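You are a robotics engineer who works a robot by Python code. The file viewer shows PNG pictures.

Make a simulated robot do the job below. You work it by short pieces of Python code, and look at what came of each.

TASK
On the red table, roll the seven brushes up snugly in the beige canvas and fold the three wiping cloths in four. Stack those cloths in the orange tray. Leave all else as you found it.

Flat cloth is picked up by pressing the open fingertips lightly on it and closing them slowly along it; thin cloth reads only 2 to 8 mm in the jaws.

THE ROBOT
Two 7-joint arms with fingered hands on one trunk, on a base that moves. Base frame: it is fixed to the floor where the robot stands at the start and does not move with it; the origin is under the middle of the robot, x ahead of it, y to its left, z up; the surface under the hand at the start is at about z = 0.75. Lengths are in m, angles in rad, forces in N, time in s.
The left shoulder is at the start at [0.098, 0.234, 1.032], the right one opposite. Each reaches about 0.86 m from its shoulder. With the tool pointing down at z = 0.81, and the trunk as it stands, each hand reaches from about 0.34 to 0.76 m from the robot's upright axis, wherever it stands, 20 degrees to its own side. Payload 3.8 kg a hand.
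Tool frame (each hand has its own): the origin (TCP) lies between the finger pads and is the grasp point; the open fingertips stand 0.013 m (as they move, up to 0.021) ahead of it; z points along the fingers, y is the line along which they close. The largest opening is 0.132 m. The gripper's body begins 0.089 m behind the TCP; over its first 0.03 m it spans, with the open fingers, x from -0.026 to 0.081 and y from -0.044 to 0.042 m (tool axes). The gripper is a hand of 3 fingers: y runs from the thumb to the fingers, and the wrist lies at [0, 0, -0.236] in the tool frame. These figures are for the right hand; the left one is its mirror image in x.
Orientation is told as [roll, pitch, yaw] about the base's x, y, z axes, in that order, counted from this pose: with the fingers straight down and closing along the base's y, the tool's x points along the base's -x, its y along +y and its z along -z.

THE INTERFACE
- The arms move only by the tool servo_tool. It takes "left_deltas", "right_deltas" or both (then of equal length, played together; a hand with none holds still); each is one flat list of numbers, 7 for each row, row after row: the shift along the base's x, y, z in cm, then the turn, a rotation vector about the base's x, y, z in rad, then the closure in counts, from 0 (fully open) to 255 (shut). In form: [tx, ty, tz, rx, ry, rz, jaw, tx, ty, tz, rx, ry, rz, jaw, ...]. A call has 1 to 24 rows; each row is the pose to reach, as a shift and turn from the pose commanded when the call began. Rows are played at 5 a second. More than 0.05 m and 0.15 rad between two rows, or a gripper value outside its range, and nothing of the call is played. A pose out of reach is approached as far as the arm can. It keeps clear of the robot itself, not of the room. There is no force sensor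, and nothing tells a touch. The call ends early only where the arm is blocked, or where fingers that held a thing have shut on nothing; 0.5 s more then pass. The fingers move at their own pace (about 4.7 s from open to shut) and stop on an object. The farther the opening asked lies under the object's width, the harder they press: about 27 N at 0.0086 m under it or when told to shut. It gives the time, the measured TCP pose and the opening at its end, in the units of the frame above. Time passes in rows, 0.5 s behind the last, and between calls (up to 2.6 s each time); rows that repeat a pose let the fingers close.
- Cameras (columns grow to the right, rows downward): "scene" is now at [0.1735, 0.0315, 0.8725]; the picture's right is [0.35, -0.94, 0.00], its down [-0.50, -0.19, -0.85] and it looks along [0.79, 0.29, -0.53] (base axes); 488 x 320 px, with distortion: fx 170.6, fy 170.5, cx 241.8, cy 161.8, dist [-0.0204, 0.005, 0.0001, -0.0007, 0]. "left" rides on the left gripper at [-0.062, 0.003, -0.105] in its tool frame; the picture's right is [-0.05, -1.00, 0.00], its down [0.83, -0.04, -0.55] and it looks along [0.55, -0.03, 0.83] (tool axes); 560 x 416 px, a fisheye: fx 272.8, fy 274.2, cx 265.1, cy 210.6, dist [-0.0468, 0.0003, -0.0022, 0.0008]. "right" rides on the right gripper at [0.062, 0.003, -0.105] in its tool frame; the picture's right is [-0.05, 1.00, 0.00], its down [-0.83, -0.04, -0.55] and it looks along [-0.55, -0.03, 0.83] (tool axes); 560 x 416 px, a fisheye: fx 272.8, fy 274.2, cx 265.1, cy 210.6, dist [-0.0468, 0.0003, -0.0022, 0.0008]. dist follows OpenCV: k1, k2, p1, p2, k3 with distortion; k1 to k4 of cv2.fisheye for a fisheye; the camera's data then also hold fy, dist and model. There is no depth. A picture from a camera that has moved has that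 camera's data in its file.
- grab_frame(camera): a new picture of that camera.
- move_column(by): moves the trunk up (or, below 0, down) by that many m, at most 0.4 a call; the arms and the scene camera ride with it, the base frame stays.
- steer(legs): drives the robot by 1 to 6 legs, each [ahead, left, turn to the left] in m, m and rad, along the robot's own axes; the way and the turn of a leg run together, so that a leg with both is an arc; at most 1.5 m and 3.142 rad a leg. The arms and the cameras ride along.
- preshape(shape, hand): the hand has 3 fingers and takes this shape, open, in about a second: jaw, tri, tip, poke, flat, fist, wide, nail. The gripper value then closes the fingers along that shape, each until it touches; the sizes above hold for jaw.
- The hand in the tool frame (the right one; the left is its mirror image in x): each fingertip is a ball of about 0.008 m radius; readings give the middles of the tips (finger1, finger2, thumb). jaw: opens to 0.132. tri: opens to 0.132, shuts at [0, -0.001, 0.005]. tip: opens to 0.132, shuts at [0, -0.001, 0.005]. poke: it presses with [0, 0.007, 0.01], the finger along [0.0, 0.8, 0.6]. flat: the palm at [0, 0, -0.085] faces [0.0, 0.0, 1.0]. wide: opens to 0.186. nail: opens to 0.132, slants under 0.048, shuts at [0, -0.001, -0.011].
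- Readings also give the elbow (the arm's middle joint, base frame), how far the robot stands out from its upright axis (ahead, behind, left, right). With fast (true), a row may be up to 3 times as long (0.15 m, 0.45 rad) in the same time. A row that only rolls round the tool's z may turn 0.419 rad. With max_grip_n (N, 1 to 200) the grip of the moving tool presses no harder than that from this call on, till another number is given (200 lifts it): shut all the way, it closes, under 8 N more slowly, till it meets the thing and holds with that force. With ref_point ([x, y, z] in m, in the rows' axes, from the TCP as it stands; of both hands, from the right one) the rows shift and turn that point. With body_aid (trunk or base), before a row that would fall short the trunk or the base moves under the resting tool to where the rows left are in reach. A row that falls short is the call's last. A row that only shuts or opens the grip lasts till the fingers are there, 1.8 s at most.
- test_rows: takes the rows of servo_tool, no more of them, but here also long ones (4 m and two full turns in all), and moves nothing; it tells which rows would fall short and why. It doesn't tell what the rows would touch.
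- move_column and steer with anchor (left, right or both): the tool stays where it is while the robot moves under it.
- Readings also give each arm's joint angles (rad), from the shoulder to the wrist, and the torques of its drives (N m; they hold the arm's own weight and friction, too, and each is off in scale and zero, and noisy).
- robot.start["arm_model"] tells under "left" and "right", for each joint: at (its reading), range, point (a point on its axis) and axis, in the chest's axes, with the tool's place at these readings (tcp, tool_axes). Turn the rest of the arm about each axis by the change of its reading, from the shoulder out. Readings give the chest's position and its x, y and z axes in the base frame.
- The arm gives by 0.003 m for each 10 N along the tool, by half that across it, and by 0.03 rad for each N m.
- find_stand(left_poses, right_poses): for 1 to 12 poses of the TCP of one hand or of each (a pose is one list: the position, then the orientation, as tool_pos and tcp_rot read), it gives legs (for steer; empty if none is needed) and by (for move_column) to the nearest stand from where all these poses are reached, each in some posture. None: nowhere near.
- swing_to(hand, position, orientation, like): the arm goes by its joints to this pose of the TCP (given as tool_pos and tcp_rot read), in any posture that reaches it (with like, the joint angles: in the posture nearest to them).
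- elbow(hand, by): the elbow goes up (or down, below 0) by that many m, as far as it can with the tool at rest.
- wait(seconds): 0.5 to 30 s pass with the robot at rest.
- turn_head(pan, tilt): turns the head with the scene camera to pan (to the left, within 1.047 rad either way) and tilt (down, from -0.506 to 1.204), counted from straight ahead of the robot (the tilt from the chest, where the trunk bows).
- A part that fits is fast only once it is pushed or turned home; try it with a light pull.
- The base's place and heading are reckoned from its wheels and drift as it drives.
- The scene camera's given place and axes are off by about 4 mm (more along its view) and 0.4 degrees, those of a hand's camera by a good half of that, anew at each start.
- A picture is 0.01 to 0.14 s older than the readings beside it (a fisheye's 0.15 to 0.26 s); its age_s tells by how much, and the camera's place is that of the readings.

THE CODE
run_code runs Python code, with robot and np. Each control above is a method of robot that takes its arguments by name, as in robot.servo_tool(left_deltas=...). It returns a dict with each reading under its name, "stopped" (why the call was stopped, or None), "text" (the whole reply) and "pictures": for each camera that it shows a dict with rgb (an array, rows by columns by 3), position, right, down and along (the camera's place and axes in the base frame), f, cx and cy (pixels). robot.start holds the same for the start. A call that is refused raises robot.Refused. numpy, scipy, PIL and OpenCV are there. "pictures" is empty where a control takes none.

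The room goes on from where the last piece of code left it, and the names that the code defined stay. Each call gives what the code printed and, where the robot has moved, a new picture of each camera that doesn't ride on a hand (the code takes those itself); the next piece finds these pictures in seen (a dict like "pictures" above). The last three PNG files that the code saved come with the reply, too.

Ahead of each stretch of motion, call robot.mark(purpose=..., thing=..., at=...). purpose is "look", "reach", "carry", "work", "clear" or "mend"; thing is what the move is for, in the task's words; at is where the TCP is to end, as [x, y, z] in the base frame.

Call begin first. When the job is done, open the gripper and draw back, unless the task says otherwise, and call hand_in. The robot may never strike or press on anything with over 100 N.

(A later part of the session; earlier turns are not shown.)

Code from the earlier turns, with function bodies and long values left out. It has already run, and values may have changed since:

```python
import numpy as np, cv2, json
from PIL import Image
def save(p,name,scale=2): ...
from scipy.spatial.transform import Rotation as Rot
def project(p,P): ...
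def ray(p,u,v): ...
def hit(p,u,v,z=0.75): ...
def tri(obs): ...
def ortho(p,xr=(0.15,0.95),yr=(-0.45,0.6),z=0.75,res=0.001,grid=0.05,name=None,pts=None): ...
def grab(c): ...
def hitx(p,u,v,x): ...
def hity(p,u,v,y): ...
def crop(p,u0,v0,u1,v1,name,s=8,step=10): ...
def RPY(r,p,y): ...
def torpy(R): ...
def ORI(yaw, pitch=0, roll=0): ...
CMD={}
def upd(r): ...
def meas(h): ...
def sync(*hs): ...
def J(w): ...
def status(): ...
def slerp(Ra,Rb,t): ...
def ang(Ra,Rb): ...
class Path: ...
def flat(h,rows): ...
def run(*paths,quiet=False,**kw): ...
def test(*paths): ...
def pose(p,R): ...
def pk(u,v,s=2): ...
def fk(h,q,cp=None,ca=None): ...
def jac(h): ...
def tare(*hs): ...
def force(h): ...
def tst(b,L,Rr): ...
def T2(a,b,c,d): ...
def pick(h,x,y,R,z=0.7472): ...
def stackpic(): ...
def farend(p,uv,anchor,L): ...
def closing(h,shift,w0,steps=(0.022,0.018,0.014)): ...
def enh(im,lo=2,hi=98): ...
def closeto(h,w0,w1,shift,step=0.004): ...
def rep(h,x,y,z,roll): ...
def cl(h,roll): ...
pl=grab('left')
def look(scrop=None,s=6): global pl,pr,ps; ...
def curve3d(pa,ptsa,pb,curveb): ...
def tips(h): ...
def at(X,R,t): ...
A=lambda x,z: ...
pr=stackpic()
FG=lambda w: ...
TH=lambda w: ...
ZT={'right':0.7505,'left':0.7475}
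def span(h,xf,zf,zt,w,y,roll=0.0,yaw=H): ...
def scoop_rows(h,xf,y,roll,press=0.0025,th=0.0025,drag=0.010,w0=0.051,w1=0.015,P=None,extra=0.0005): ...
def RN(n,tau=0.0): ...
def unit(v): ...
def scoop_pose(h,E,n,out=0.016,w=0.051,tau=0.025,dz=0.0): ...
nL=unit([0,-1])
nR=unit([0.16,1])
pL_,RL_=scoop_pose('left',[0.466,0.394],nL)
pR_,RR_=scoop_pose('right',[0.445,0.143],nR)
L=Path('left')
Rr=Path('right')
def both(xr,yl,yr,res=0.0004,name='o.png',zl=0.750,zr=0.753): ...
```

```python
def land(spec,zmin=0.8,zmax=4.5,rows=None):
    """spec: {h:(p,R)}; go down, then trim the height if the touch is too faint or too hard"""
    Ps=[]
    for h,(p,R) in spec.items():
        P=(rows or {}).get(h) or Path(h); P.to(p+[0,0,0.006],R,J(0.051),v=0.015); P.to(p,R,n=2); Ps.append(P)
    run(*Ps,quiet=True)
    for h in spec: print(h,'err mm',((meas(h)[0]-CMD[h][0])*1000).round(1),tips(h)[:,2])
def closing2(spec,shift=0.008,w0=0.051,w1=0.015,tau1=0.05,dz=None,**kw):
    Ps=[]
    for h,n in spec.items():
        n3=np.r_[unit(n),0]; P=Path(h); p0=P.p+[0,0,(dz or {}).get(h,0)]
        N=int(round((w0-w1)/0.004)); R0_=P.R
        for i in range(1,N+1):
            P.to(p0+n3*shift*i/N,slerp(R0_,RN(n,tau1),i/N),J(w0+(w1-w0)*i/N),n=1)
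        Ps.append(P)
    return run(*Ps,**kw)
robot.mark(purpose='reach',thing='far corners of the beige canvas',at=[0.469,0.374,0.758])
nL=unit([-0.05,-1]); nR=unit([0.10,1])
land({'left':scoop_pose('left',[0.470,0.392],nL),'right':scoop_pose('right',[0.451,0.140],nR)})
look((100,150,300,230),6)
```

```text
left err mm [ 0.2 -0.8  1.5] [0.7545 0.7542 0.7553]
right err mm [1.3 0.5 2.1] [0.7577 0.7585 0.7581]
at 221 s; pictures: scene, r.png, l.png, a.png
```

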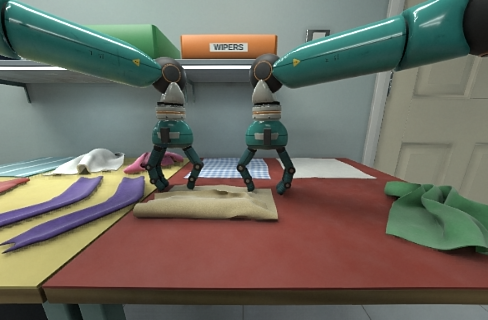

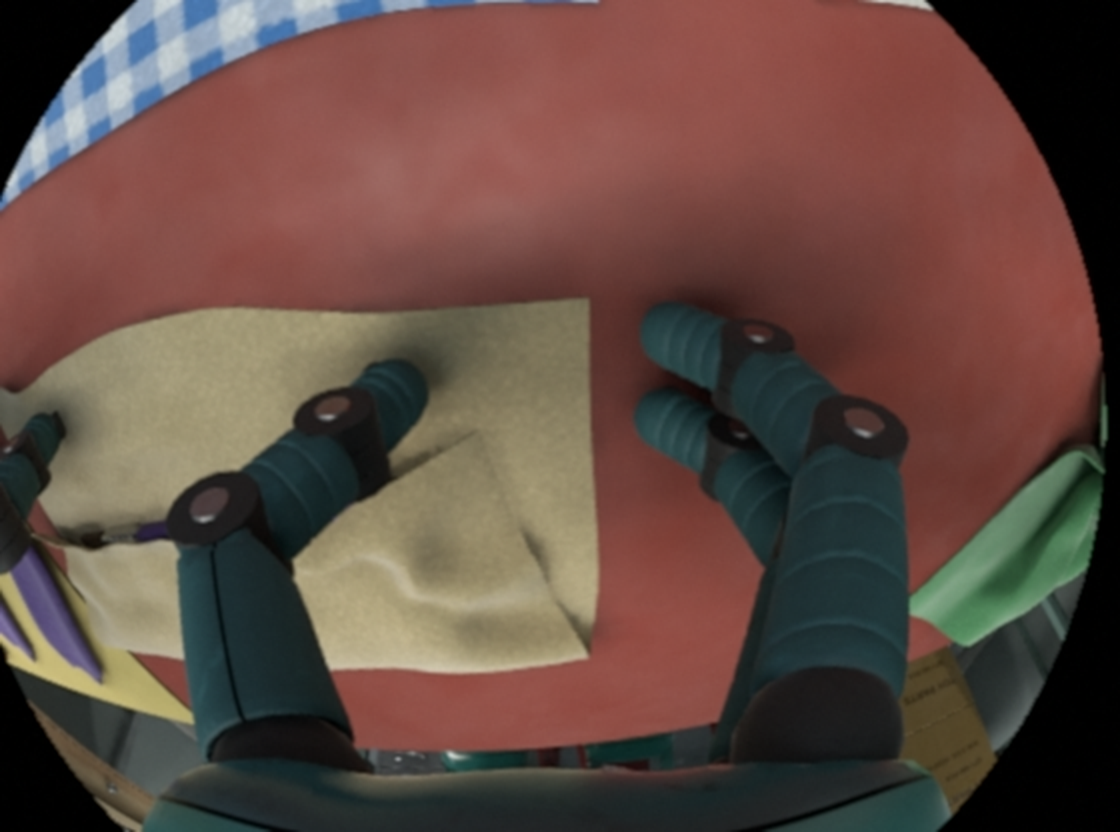

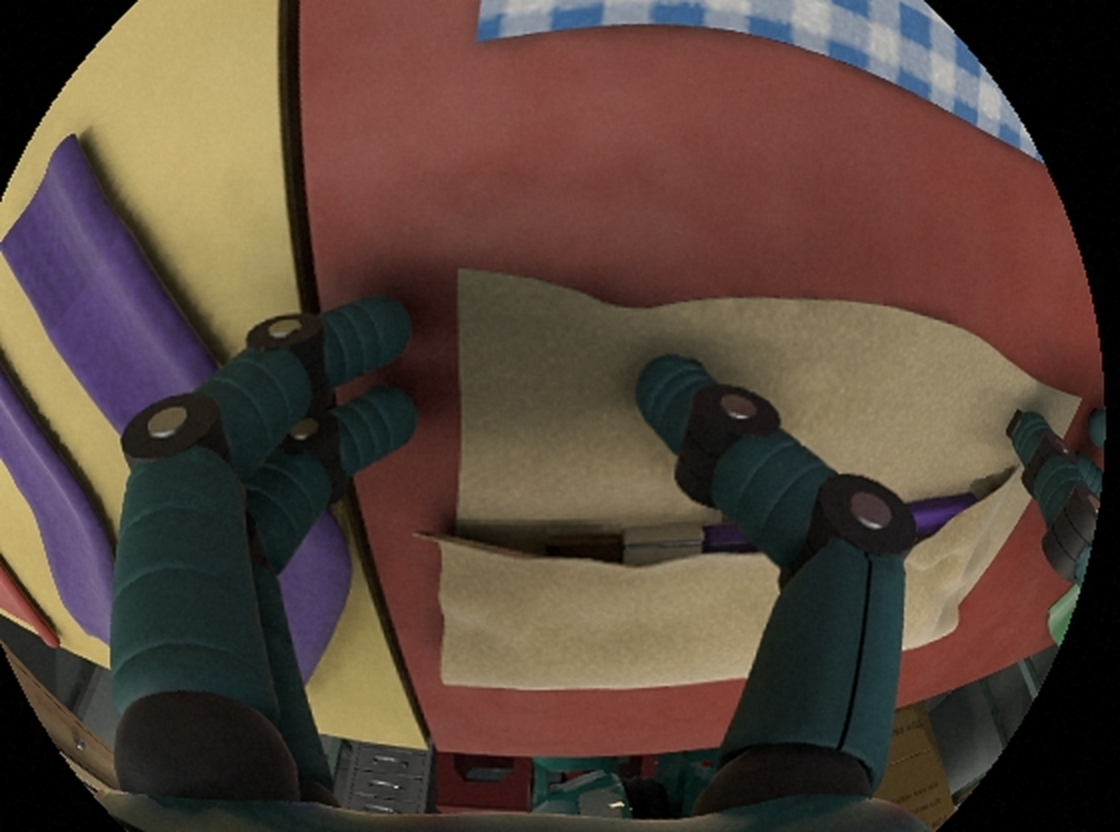

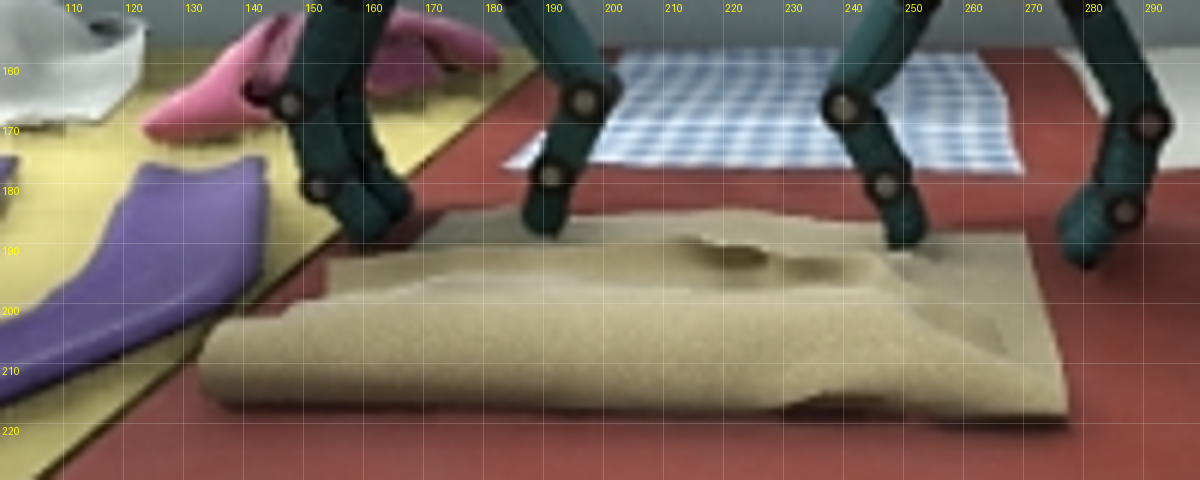

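```python
try:
    closing2({'left':nL,'right':nR},shift=0.014,dz={'left':-0.0005})
except RuntimeError: status()
look((100,150,300,230),6)
```

```text
left pos [0.4687 0.3607 0.7556] err [ 0.3  0.2 -1.8] z [ 0.01  0.05 -1.  ] y [0.05 1.   0.05] w 0.014 q [ 1.98  0.96 -1.5   1.56 -1.54  1.4  -0.58] elb [0.2932, 0.584, 1.0531]
right pos [0.4553 0.1726 0.7602] err [ 1.2  1.3 -0.7] z [-0.01 -0.04 -1.  ] y [-0.1  -0.99  0.04] w 0.0103 q [ 2.    0.72 -1.43  1.46 -1.56  1.47 -0.29] elb [0.318, -0.0791, 1.0373]
t 223.8 base [-0.0994, 0.2149, 0.002] chest [-0.0488, 0.2151, 1.0368] stopped None
at 224 s; pictures: scene, r.png, l.png, a.png
```

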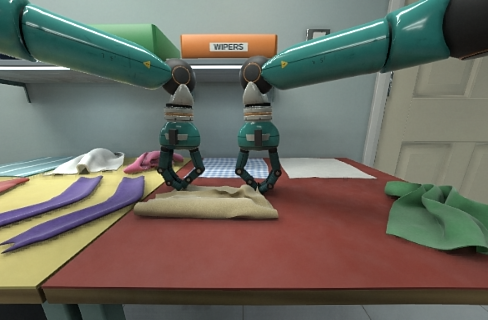

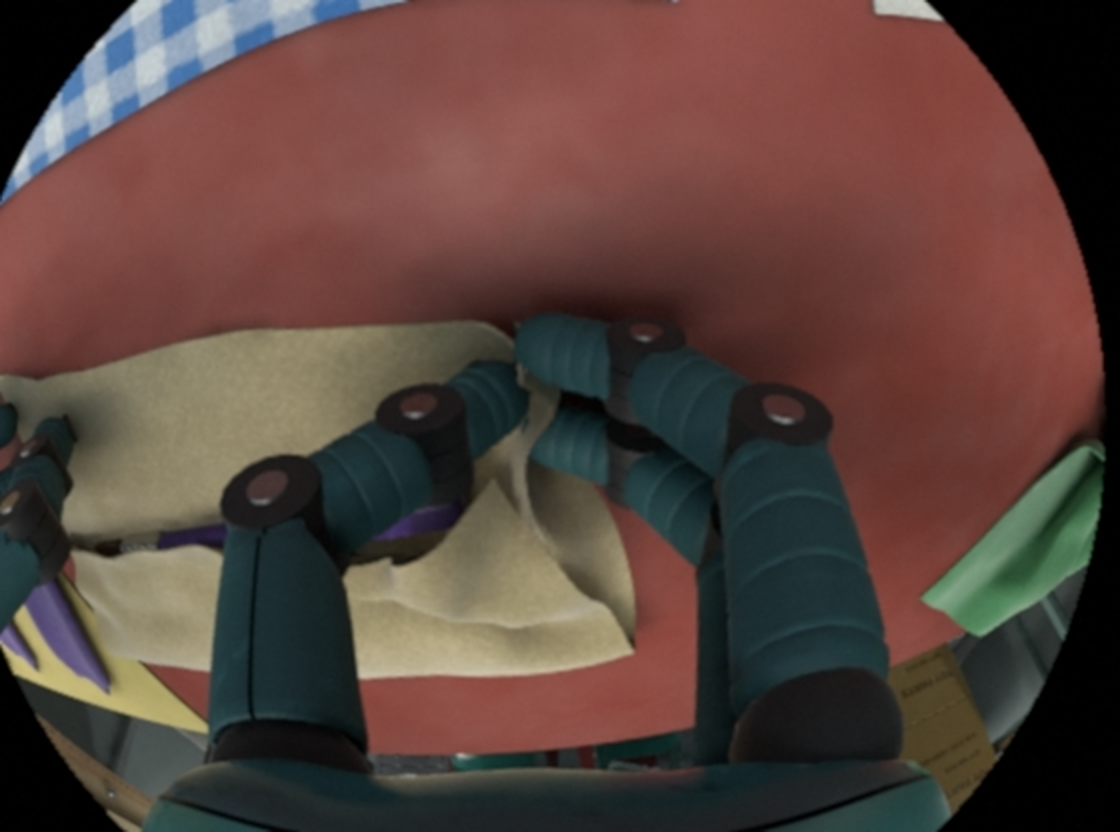

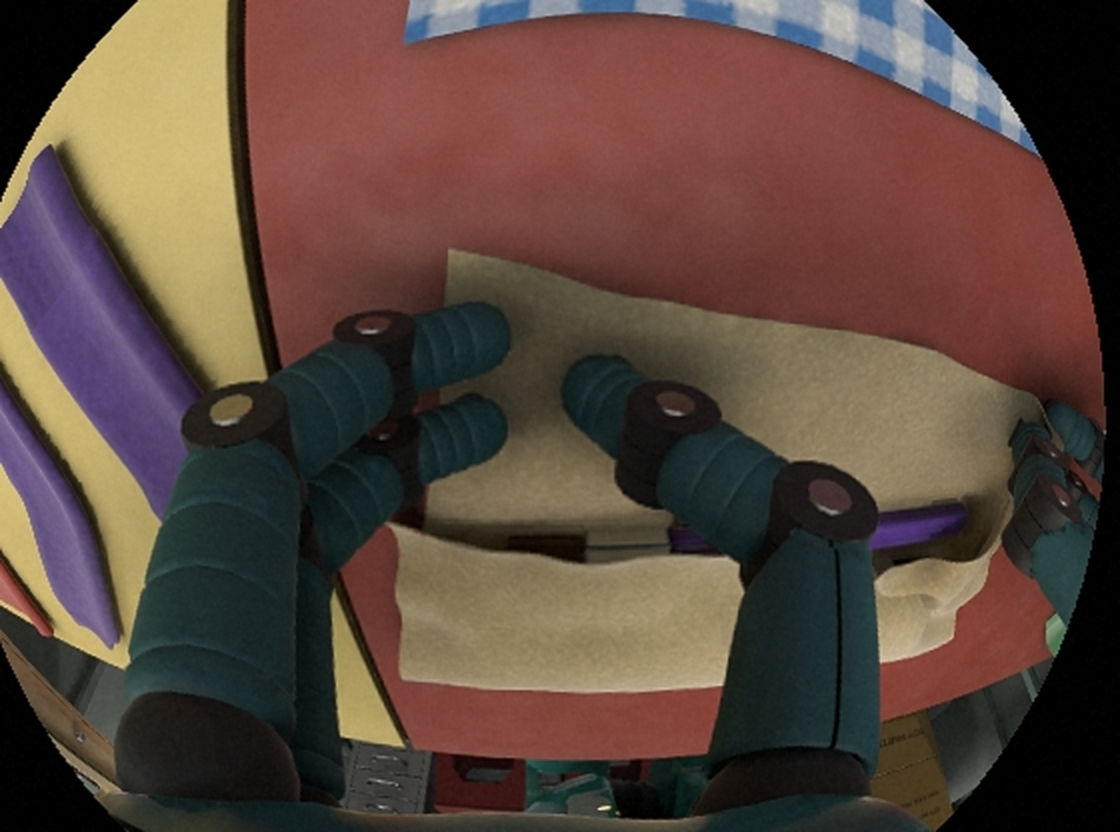

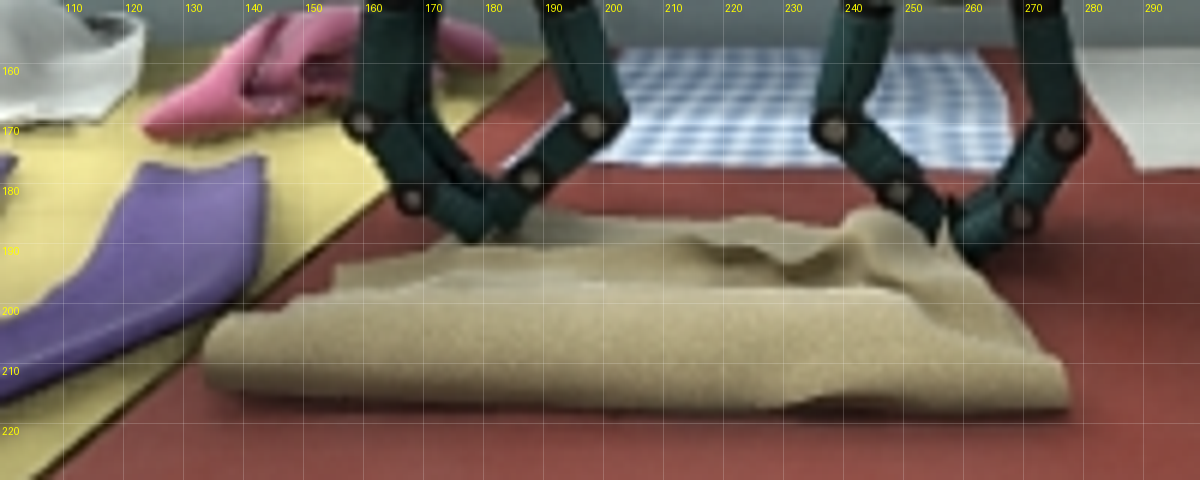

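```python
robot.mark(purpose='mend',thing='far left corner of the beige canvas',at=[0.469,0.374,0.754])
L=Path('left'); Rr=Path('right')
Rr.to(d=np.r_[nR*0.003,0],j=255,n=3)
p,R=scoop_pose('left',[0.470,0.392],nL)
L.to(d=[0,0,0.004],n=1); L.to(p+[0,0,0.003],R,J(0.051),n=7); L.to(p,n=1)
run(L,Rr,max_grip_n=20)
tare('left')
for k in range(4):
    L=Path('left'); L.to(d=[0,0,-0.002],n=1); run(L,quiet=True)
    e=(meas('left')[0]-CMD['left'][0])[2]*1000; print(CMD['left'][0][2].round(4),round(e,1),force('left'),tips('left')[:,2])
    if e>2.3: break
look((100,150,300,230),6)
```

```text
left pos [0.4693 0.3734 0.7594] err [ 0.2 -1.1  1.5] z [ 0.    0.02 -1.  ] y [0.05 1.   0.02] w 0.0554 q [ 1.97  1.01 -1.48  1.57 -1.52  1.38 -0.62] elb [0.286, 0.5979, 1.053]
right pos [0.4554 0.1742 0.7605] err [ 1.  -0.1 -0.4] z [-0.01 -0.05 -1.  ] y [-0.1  -0.99  0.05] w 0.0068 q [ 2.    0.71 -1.43  1.45 -1.56  1.48 -0.29] elb [0.3178, -0.076, 1.0382]
t 226.1 base [-0.0994, 0.2149, 0.002] chest [-0.0491, 0.2147, 1.0369] stopped None
0.7559 3.1 [-0.72834708 -0.70608926  3.20366642] [0.7549 0.7542 0.755 ]
at 227 s; pictures: scene, r.png, l.png, a.png
```

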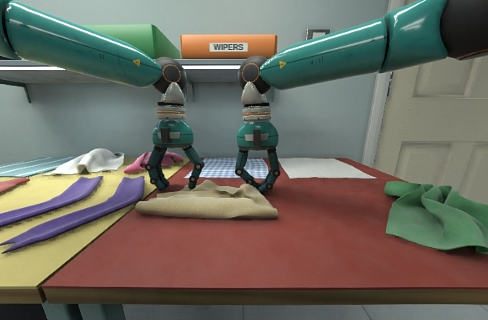

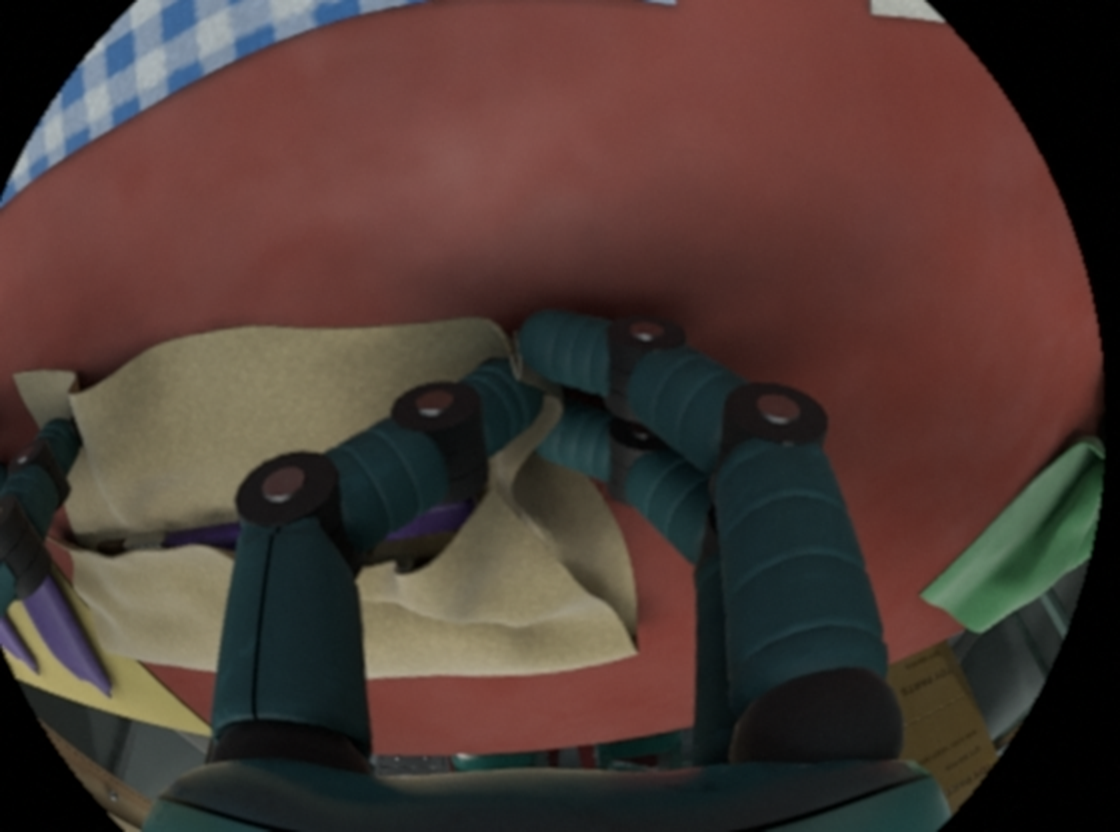

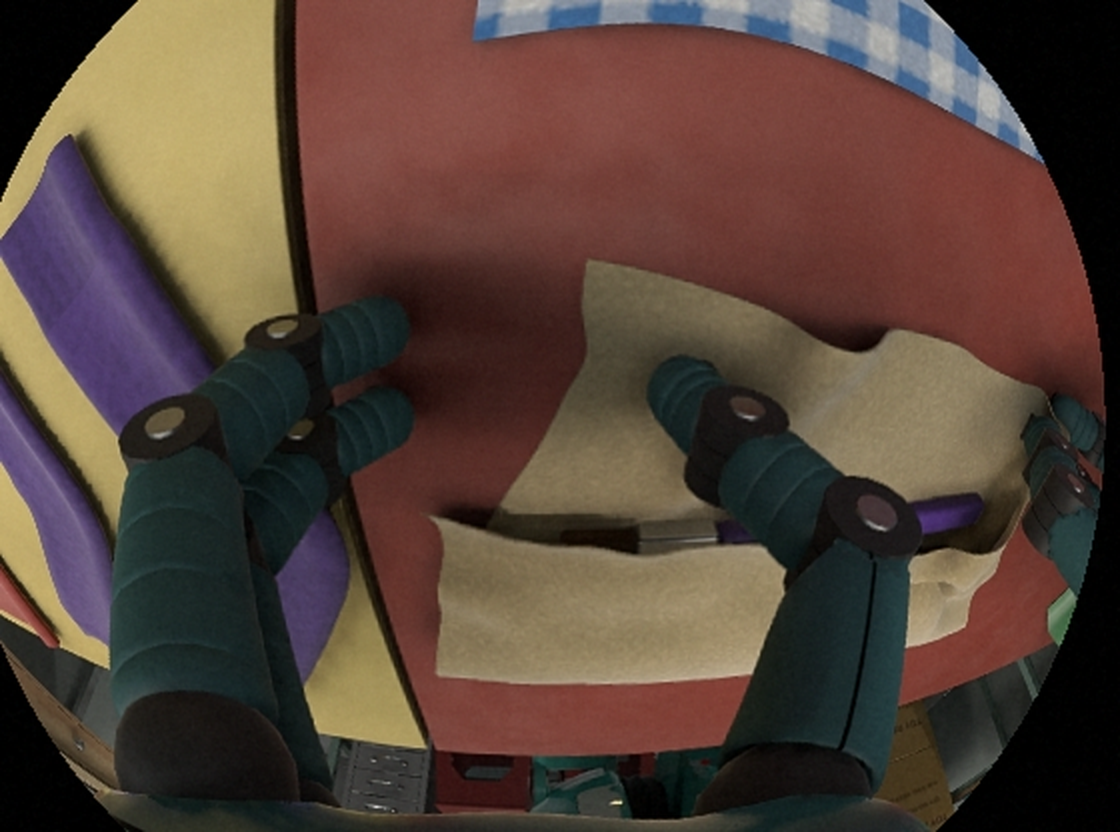

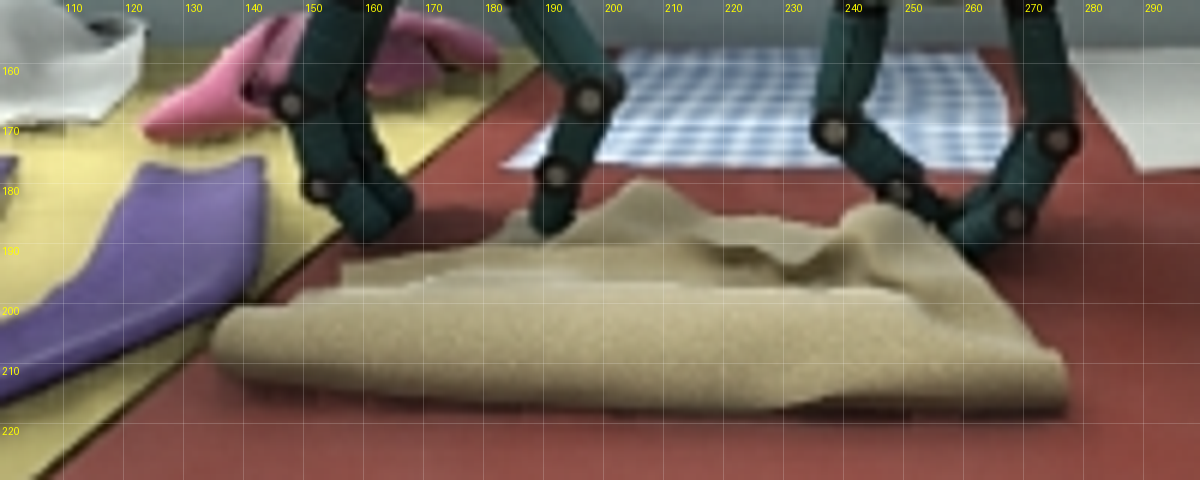

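```python
def scoop_close(h,n,w0,w1,shift,z1,tau1,P=None,wz=0.025):
    n3=np.r_[unit(n),0]; P=P or Path(h); p0=P.p.copy(); Ra=P.R
    N=int(round((w0-w1)/0.004))
    for i in range(1,N+1):
        w=w0+(w1-w0)*i/N; f=min(1,(w0-w)/max(w0-wz,1e-6))
        q=p0+n3*shift*i/N; q[2]=p0[2]+(z1-p0[2])*f
        P.to(q,slerp(Ra,RN(n,tau1),f),J(w),n=1)
    return P
try:
    run(scoop_close('left',nL,0.051,0.015,-0.006,0.7515,0.0))
except RuntimeError: status()
print(force('left'),tips('left'))
look((100,150,300,230),6)
```

```text
left pos [0.4712 0.3785 0.7581] err [ 1.8 -2.   6.6] z [ 0.01  0.   -1.  ] y [0.05 1.   0.  ] w 0.0133 q [ 1.98  1.03 -1.5   1.58 -1.51  1.35 -0.64] elb [0.283, 0.603, 1.0551]
right pos [0.455  0.1744 0.7606] err [ 0.6  0.1 -0.3] z [-0.01 -0.05 -1.  ] y [-0.1  -0.99  0.05] w 0.0068 q [ 2.    0.71 -1.43  1.45 -1.56  1.48 -0.29] elb [0.3179, -0.076, 1.0369]
t 229.1 base [-0.0994, 0.2149, 0.002] chest [-0.0491, 0.2148, 1.0355] stopped None
[-0.4240836   0.70727468  9.93176521] [[0.4845 0.3912 0.7541]
 [0.4604 0.3922 0.7536]
 [0.4704 0.3651 0.755 ]]
at 229 s; pictures: scene, r.png, l.png, a.png
```

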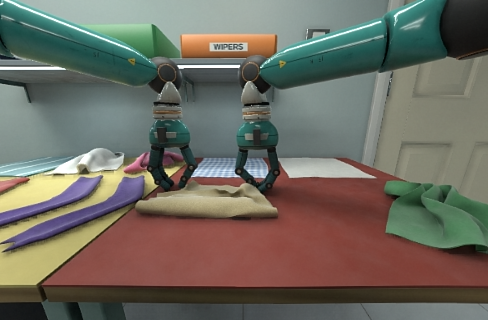

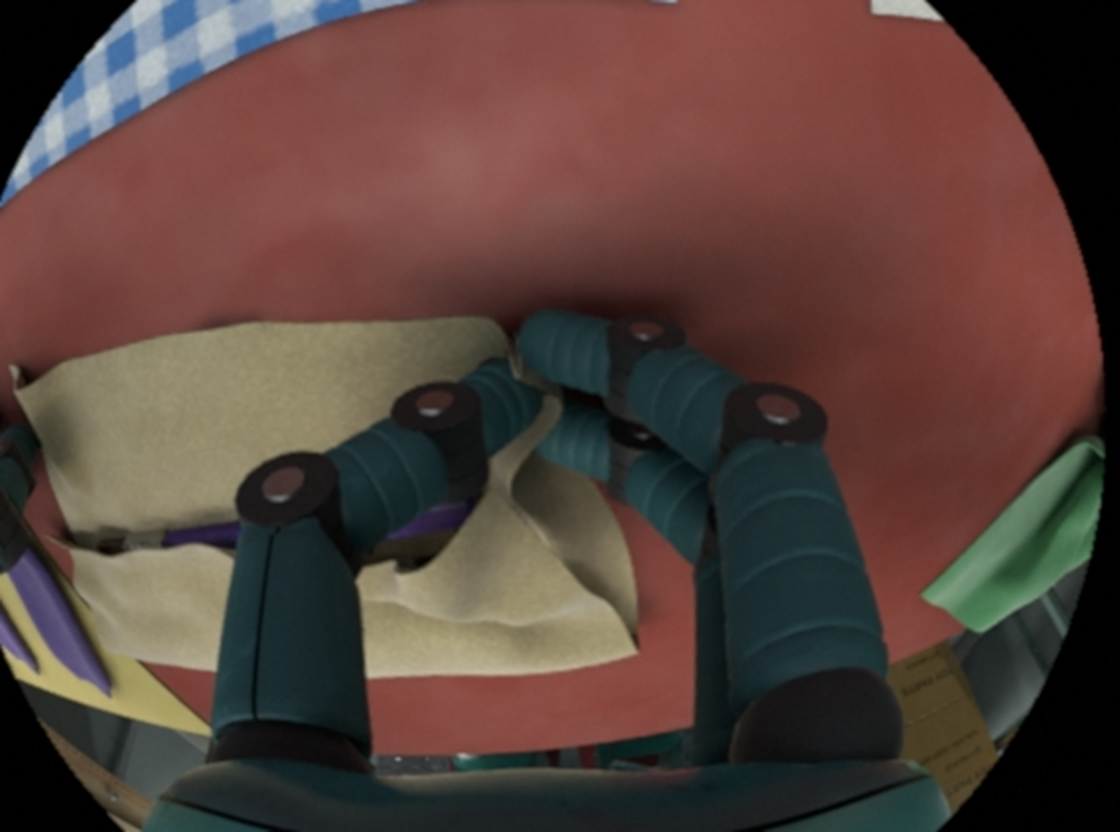

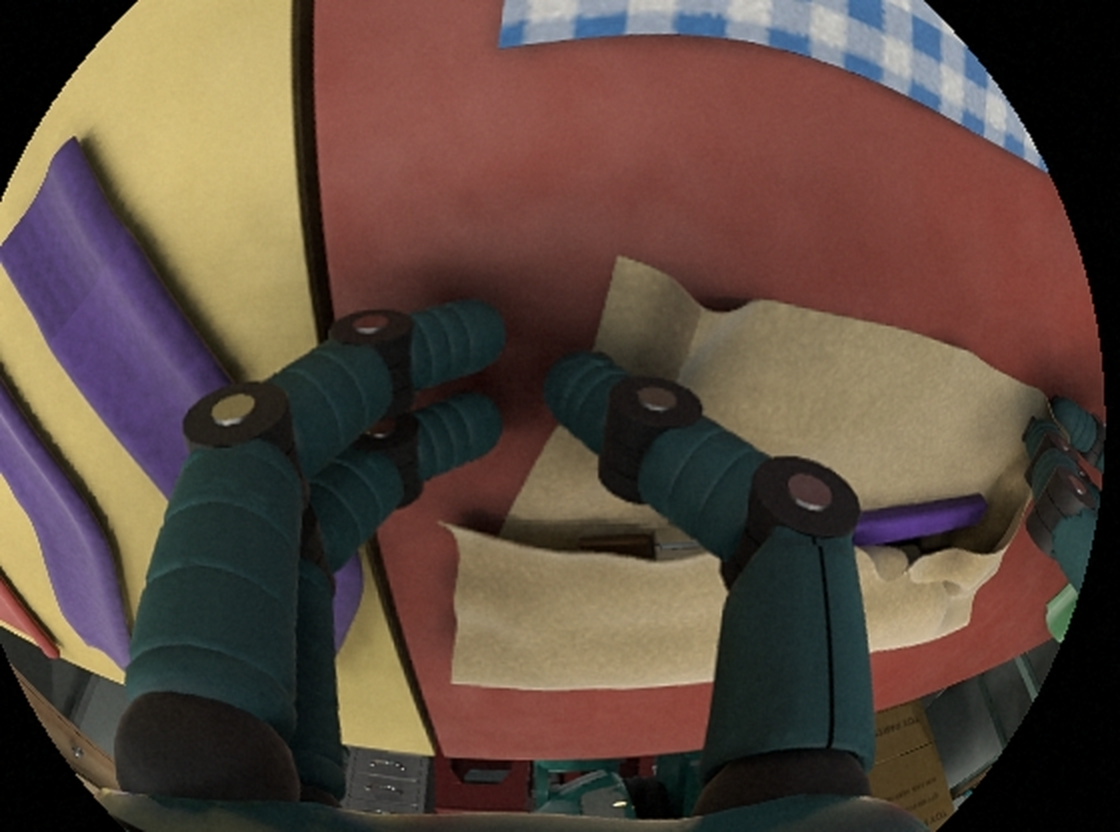

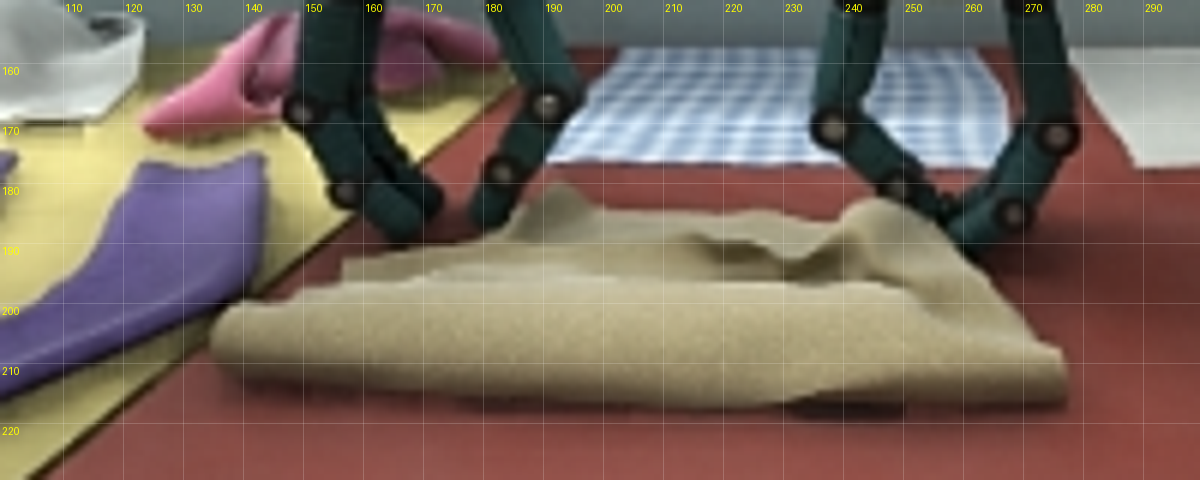

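```python
robot.mark(purpose='mend',thing='far left corner of the beige canvas',at=[0.472,0.343,0.756])
nL=unit([-0.15,-1])
p,R=scoop_pose('left',[0.473,0.362],nL,out=0.015,tau=0.02,dz=-0.002)
L=Path('left'); L.to(d=[0,0,0.016],n=2); L.to(d=[0,-0.01,0.016],j=J(0.025),n=2); L.to(p+[0,0,0.028],R,J(0.051),n=5); L.to(p+[0,0,0.008],n=2); L.to(p,n=2)
run(L); print(tips('left'))
look((100,150,300,230),6)
```

```text
left pos [0.4708 0.3427 0.7593] err [ 0.5 -1.   3.4] z [ 0.01  0.01 -1.  ] y [0.15 0.99 0.01] w 0.0499 q [ 1.99  0.94 -1.49  1.54 -1.52  1.38 -0.68] elb [0.296, 0.577, 1.0508]
right pos [0.4553 0.1746 0.7606] err [ 0.9  0.3 -0.3] z [-0.01 -0.05 -1.  ] y [-0.1  -0.99  0.05] w 0.0068 q [ 2.    0.71 -1.43  1.45 -1.56  1.48 -0.29] elb [0.3179, -0.076, 1.0369]
t 232.6 base [-0.0994, 0.2149, 0.002] chest [-0.0488, 0.2152, 1.0354] stopped None
[[0.4873 0.3739 0.7542]
 [0.4639 0.377  0.7541]
 [0.4652 0.3087 0.7543]]
at 233 s; pictures: scene, r.png, l.png, a.png
```

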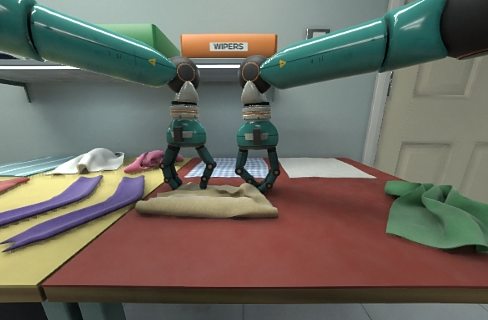

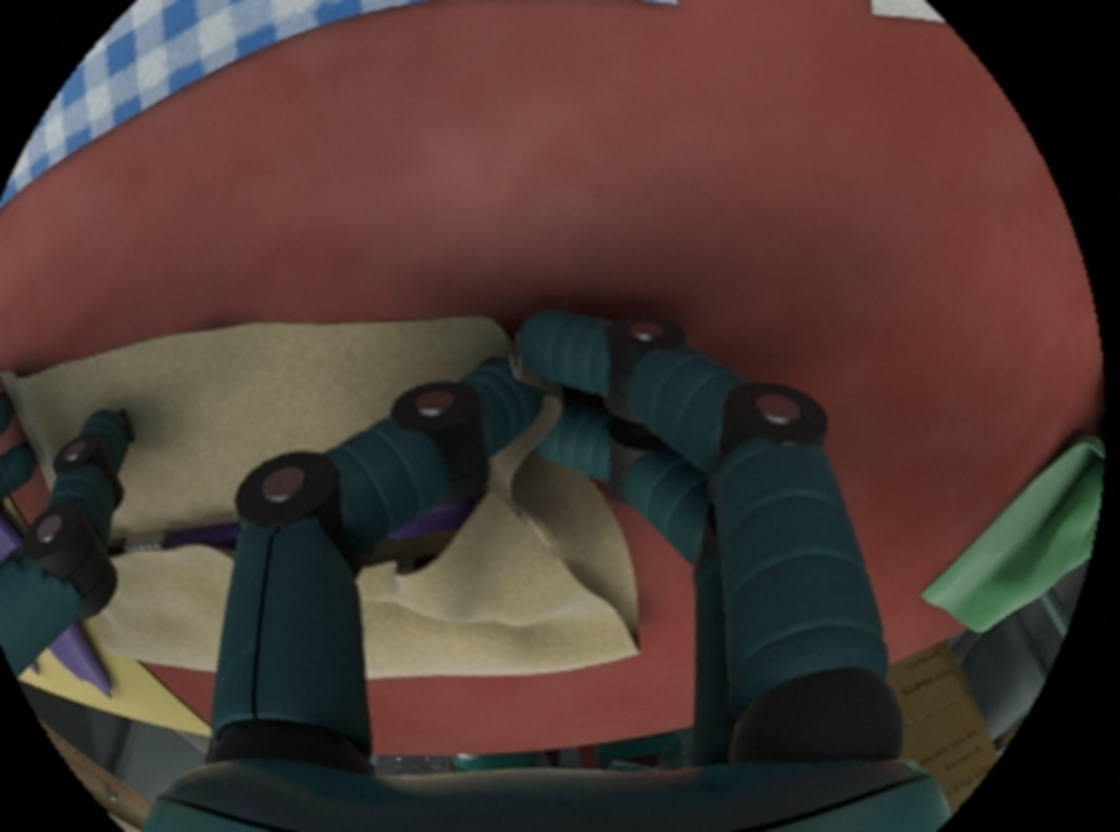

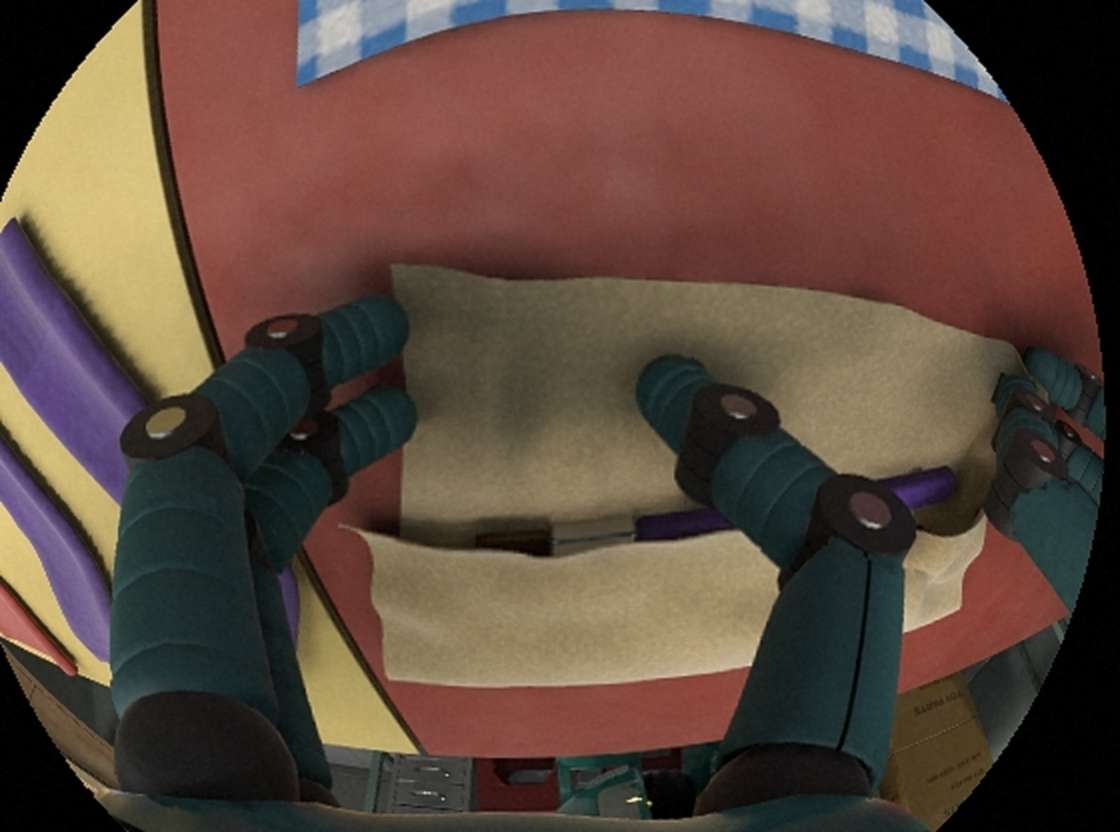

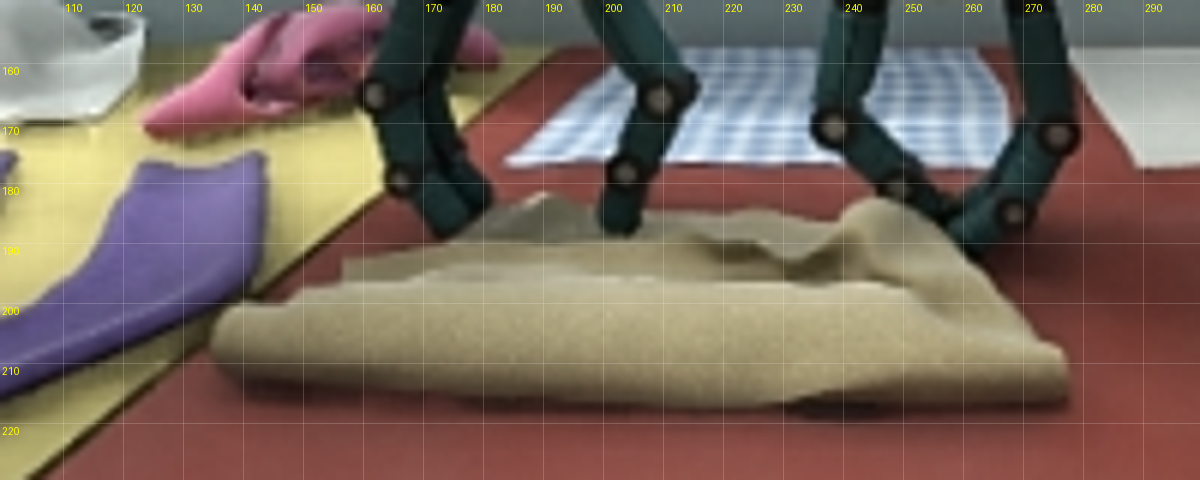

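```python
try:
    run(scoop_close('left',nL,0.051,0.015,0.010,0.7555,0.02))
except RuntimeError: status()
print(tips('left'))
look((100,150,300,230),6)
```

```text
left pos [0.469  0.334  0.7555] err [0.2 0.2 0. ] z [ 0.01  0.02 -1.  ] y [0.15 0.99 0.02] w 0.0124 q [ 1.99  0.91 -1.49  1.54 -1.53  1.38 -0.66] elb [0.299, 0.5701, 1.049]
right pos [0.4553 0.1747 0.7606] err [ 0.9  0.4 -0.3] z [-0.01 -0.05 -1.  ] y [-0.1  -0.99  0.05] w 0.0067 q [ 2.    0.71 -1.43  1.45 -1.56  1.48 -0.29] elb [0.3179, -0.076, 1.0369]
t 234.9 base [-0.0994, 0.2149, 0.002] chest [-0.0486, 0.2152, 1.0354] stopped None
[[0.482  0.3409 0.7533]
 [0.4581 0.3427 0.7542]
 [0.4684 0.3281 0.756 ]]
at 235 s; pictures: scene, r.png, l.png, a.png
```

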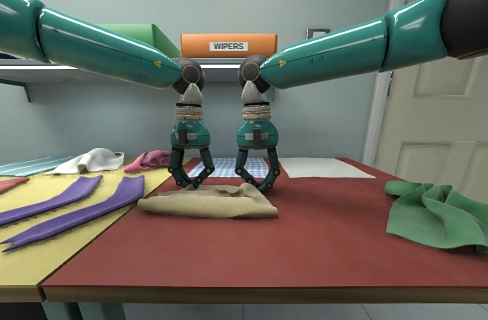

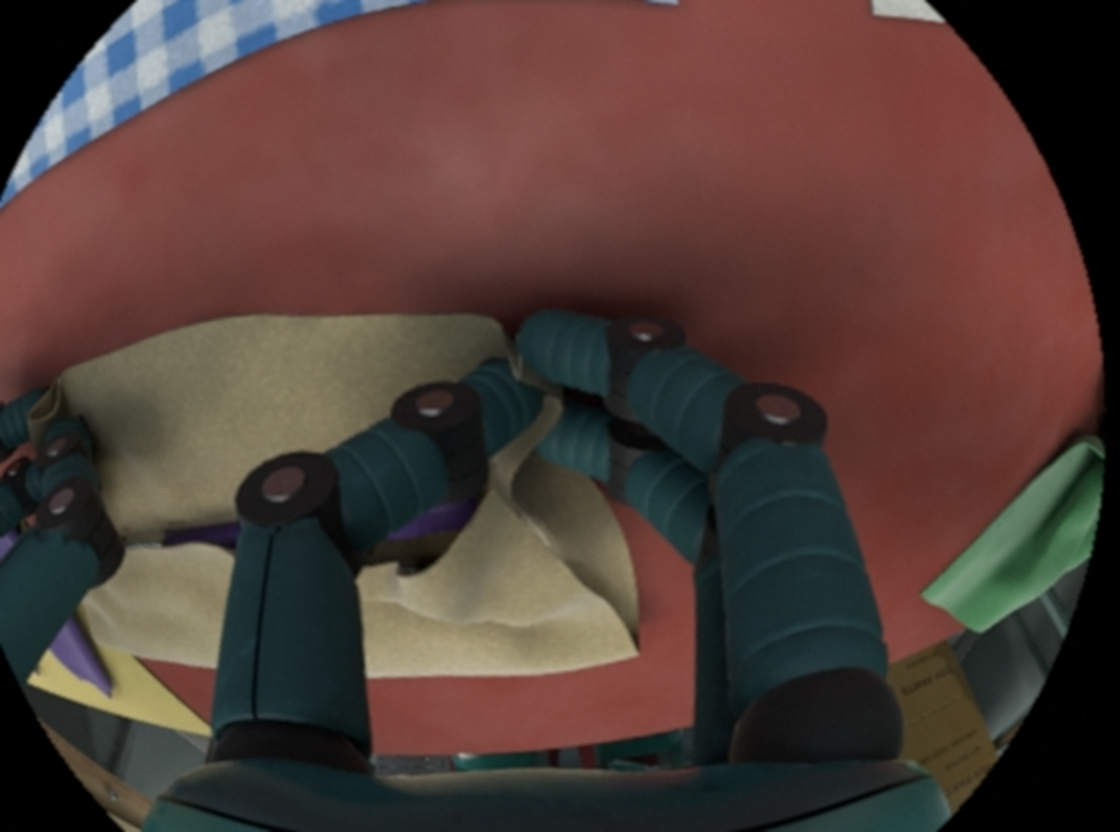

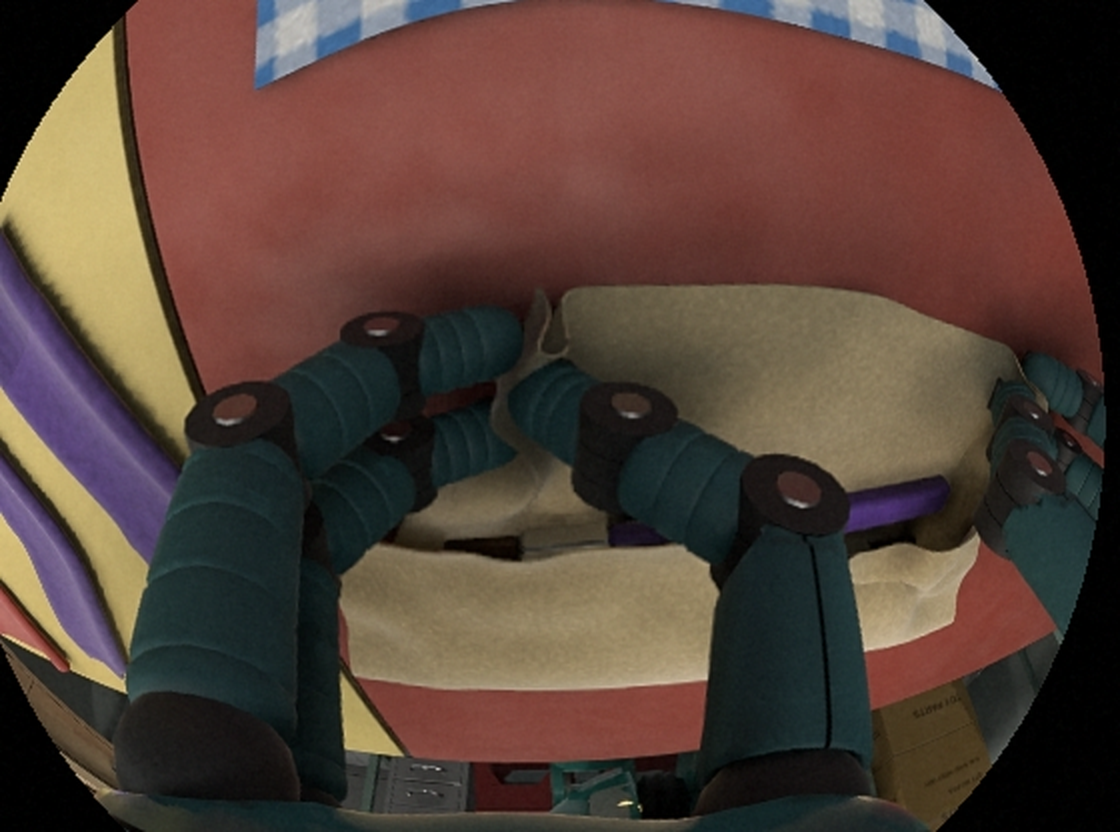

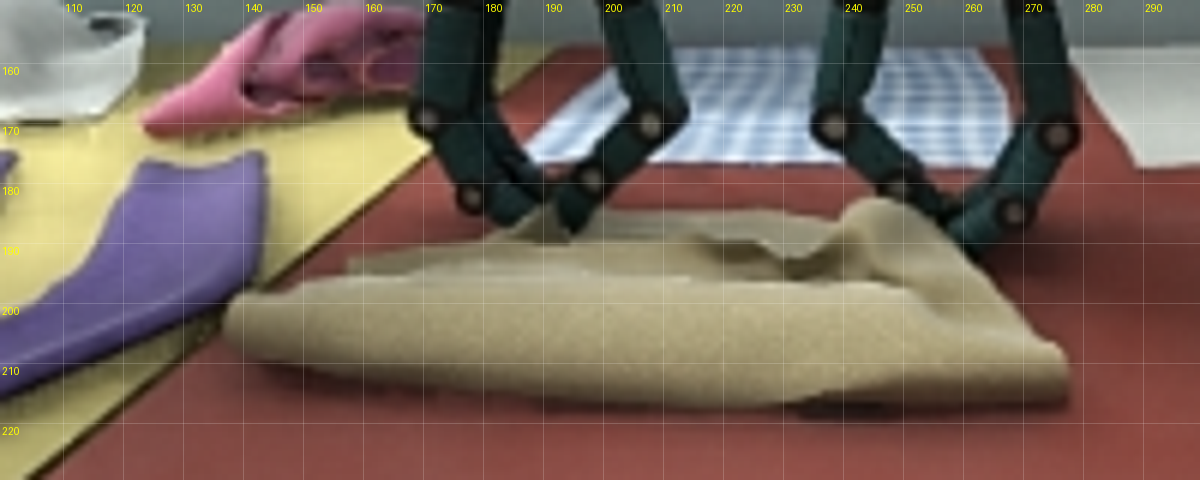

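```python
L=Path('left'); L.to(j=255,n=2); run(L,max_grip_n=20)
robot.mark(purpose='work',thing='beige canvas',at=[0.39,0.338,0.835])
L=Path('left'); Rr=Path('right')
Ry=lambda a: Rot.from_rotvec([0,a,0]).as_matrix()
RL=RN([0,-1],0.0); RR=RN([0,1],0.0)
L.to([0.425,0.337,0.797],Ry(-0.1)@RL,n=5,via=[[0.46,0.335,0.785]]); Rr.to([0.425,0.177,0.790],Ry(-0.1)@RR,n=5,via=[[0.45,0.175,0.783]])
L.to([0.392,0.338,0.833],Ry(-0.25)@RL,n=6); Rr.to([0.392,0.178,0.824],Ry(-0.25)@RR,n=6)
run(L,Rr)
look((100,130,300,230),6)
```

```text
left pos [0.4689 0.3347 0.7566] err [0.1 0.9 1.1] z [ 0.01  0.02 -1.  ] y [0.15 0.99 0.02] w 0.007 q [ 1.99  0.92 -1.49  1.54 -1.53  1.39 -0.65] elb [0.299, 0.57, 1.0502]
right pos [0.4553 0.1747 0.7606] err [ 0.9  0.4 -0.3] z [-0.01 -0.05 -1.  ] y [-0.1  -0.99  0.05] w 0.0067 q [ 2.    0.71 -1.43  1.45 -1.56  1.48 -0.29] elb [0.3179, -0.076, 1.0369]
t 235.8 base [-0.0994, 0.2149, 0.002] chest [-0.0487, 0.2153, 1.0354] stopped None
left pos [0.3917 0.3379 0.8311] err [-0.3 -0.1 -1.9] z [ 0.25  0.   -0.97] y [0. 1. 0.] w 0.0067 q [ 2.12  1.15 -1.47  2.13 -1.69  1.39 -0.1 ] elb [0.2641, 0.625, 1.1028]
right pos [0.3927 0.1773 0.8219] err [ 0.7 -0.7 -2.1] z [ 0.25  0.   -0.97] y [ 0. -1. -0.] w 0.0065 q [ 2.1   0.88 -1.41  1.99 -1.73  1.46  0.03] elb [0.305, -0.1201, 1.081]
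t 238.4 base [-0.0994, 0.2149, 0.002] chest [-0.048, 0.2147, 1.0351] stopped None
at 239 s; pictures: scene, r.png, l.png, a.png
```

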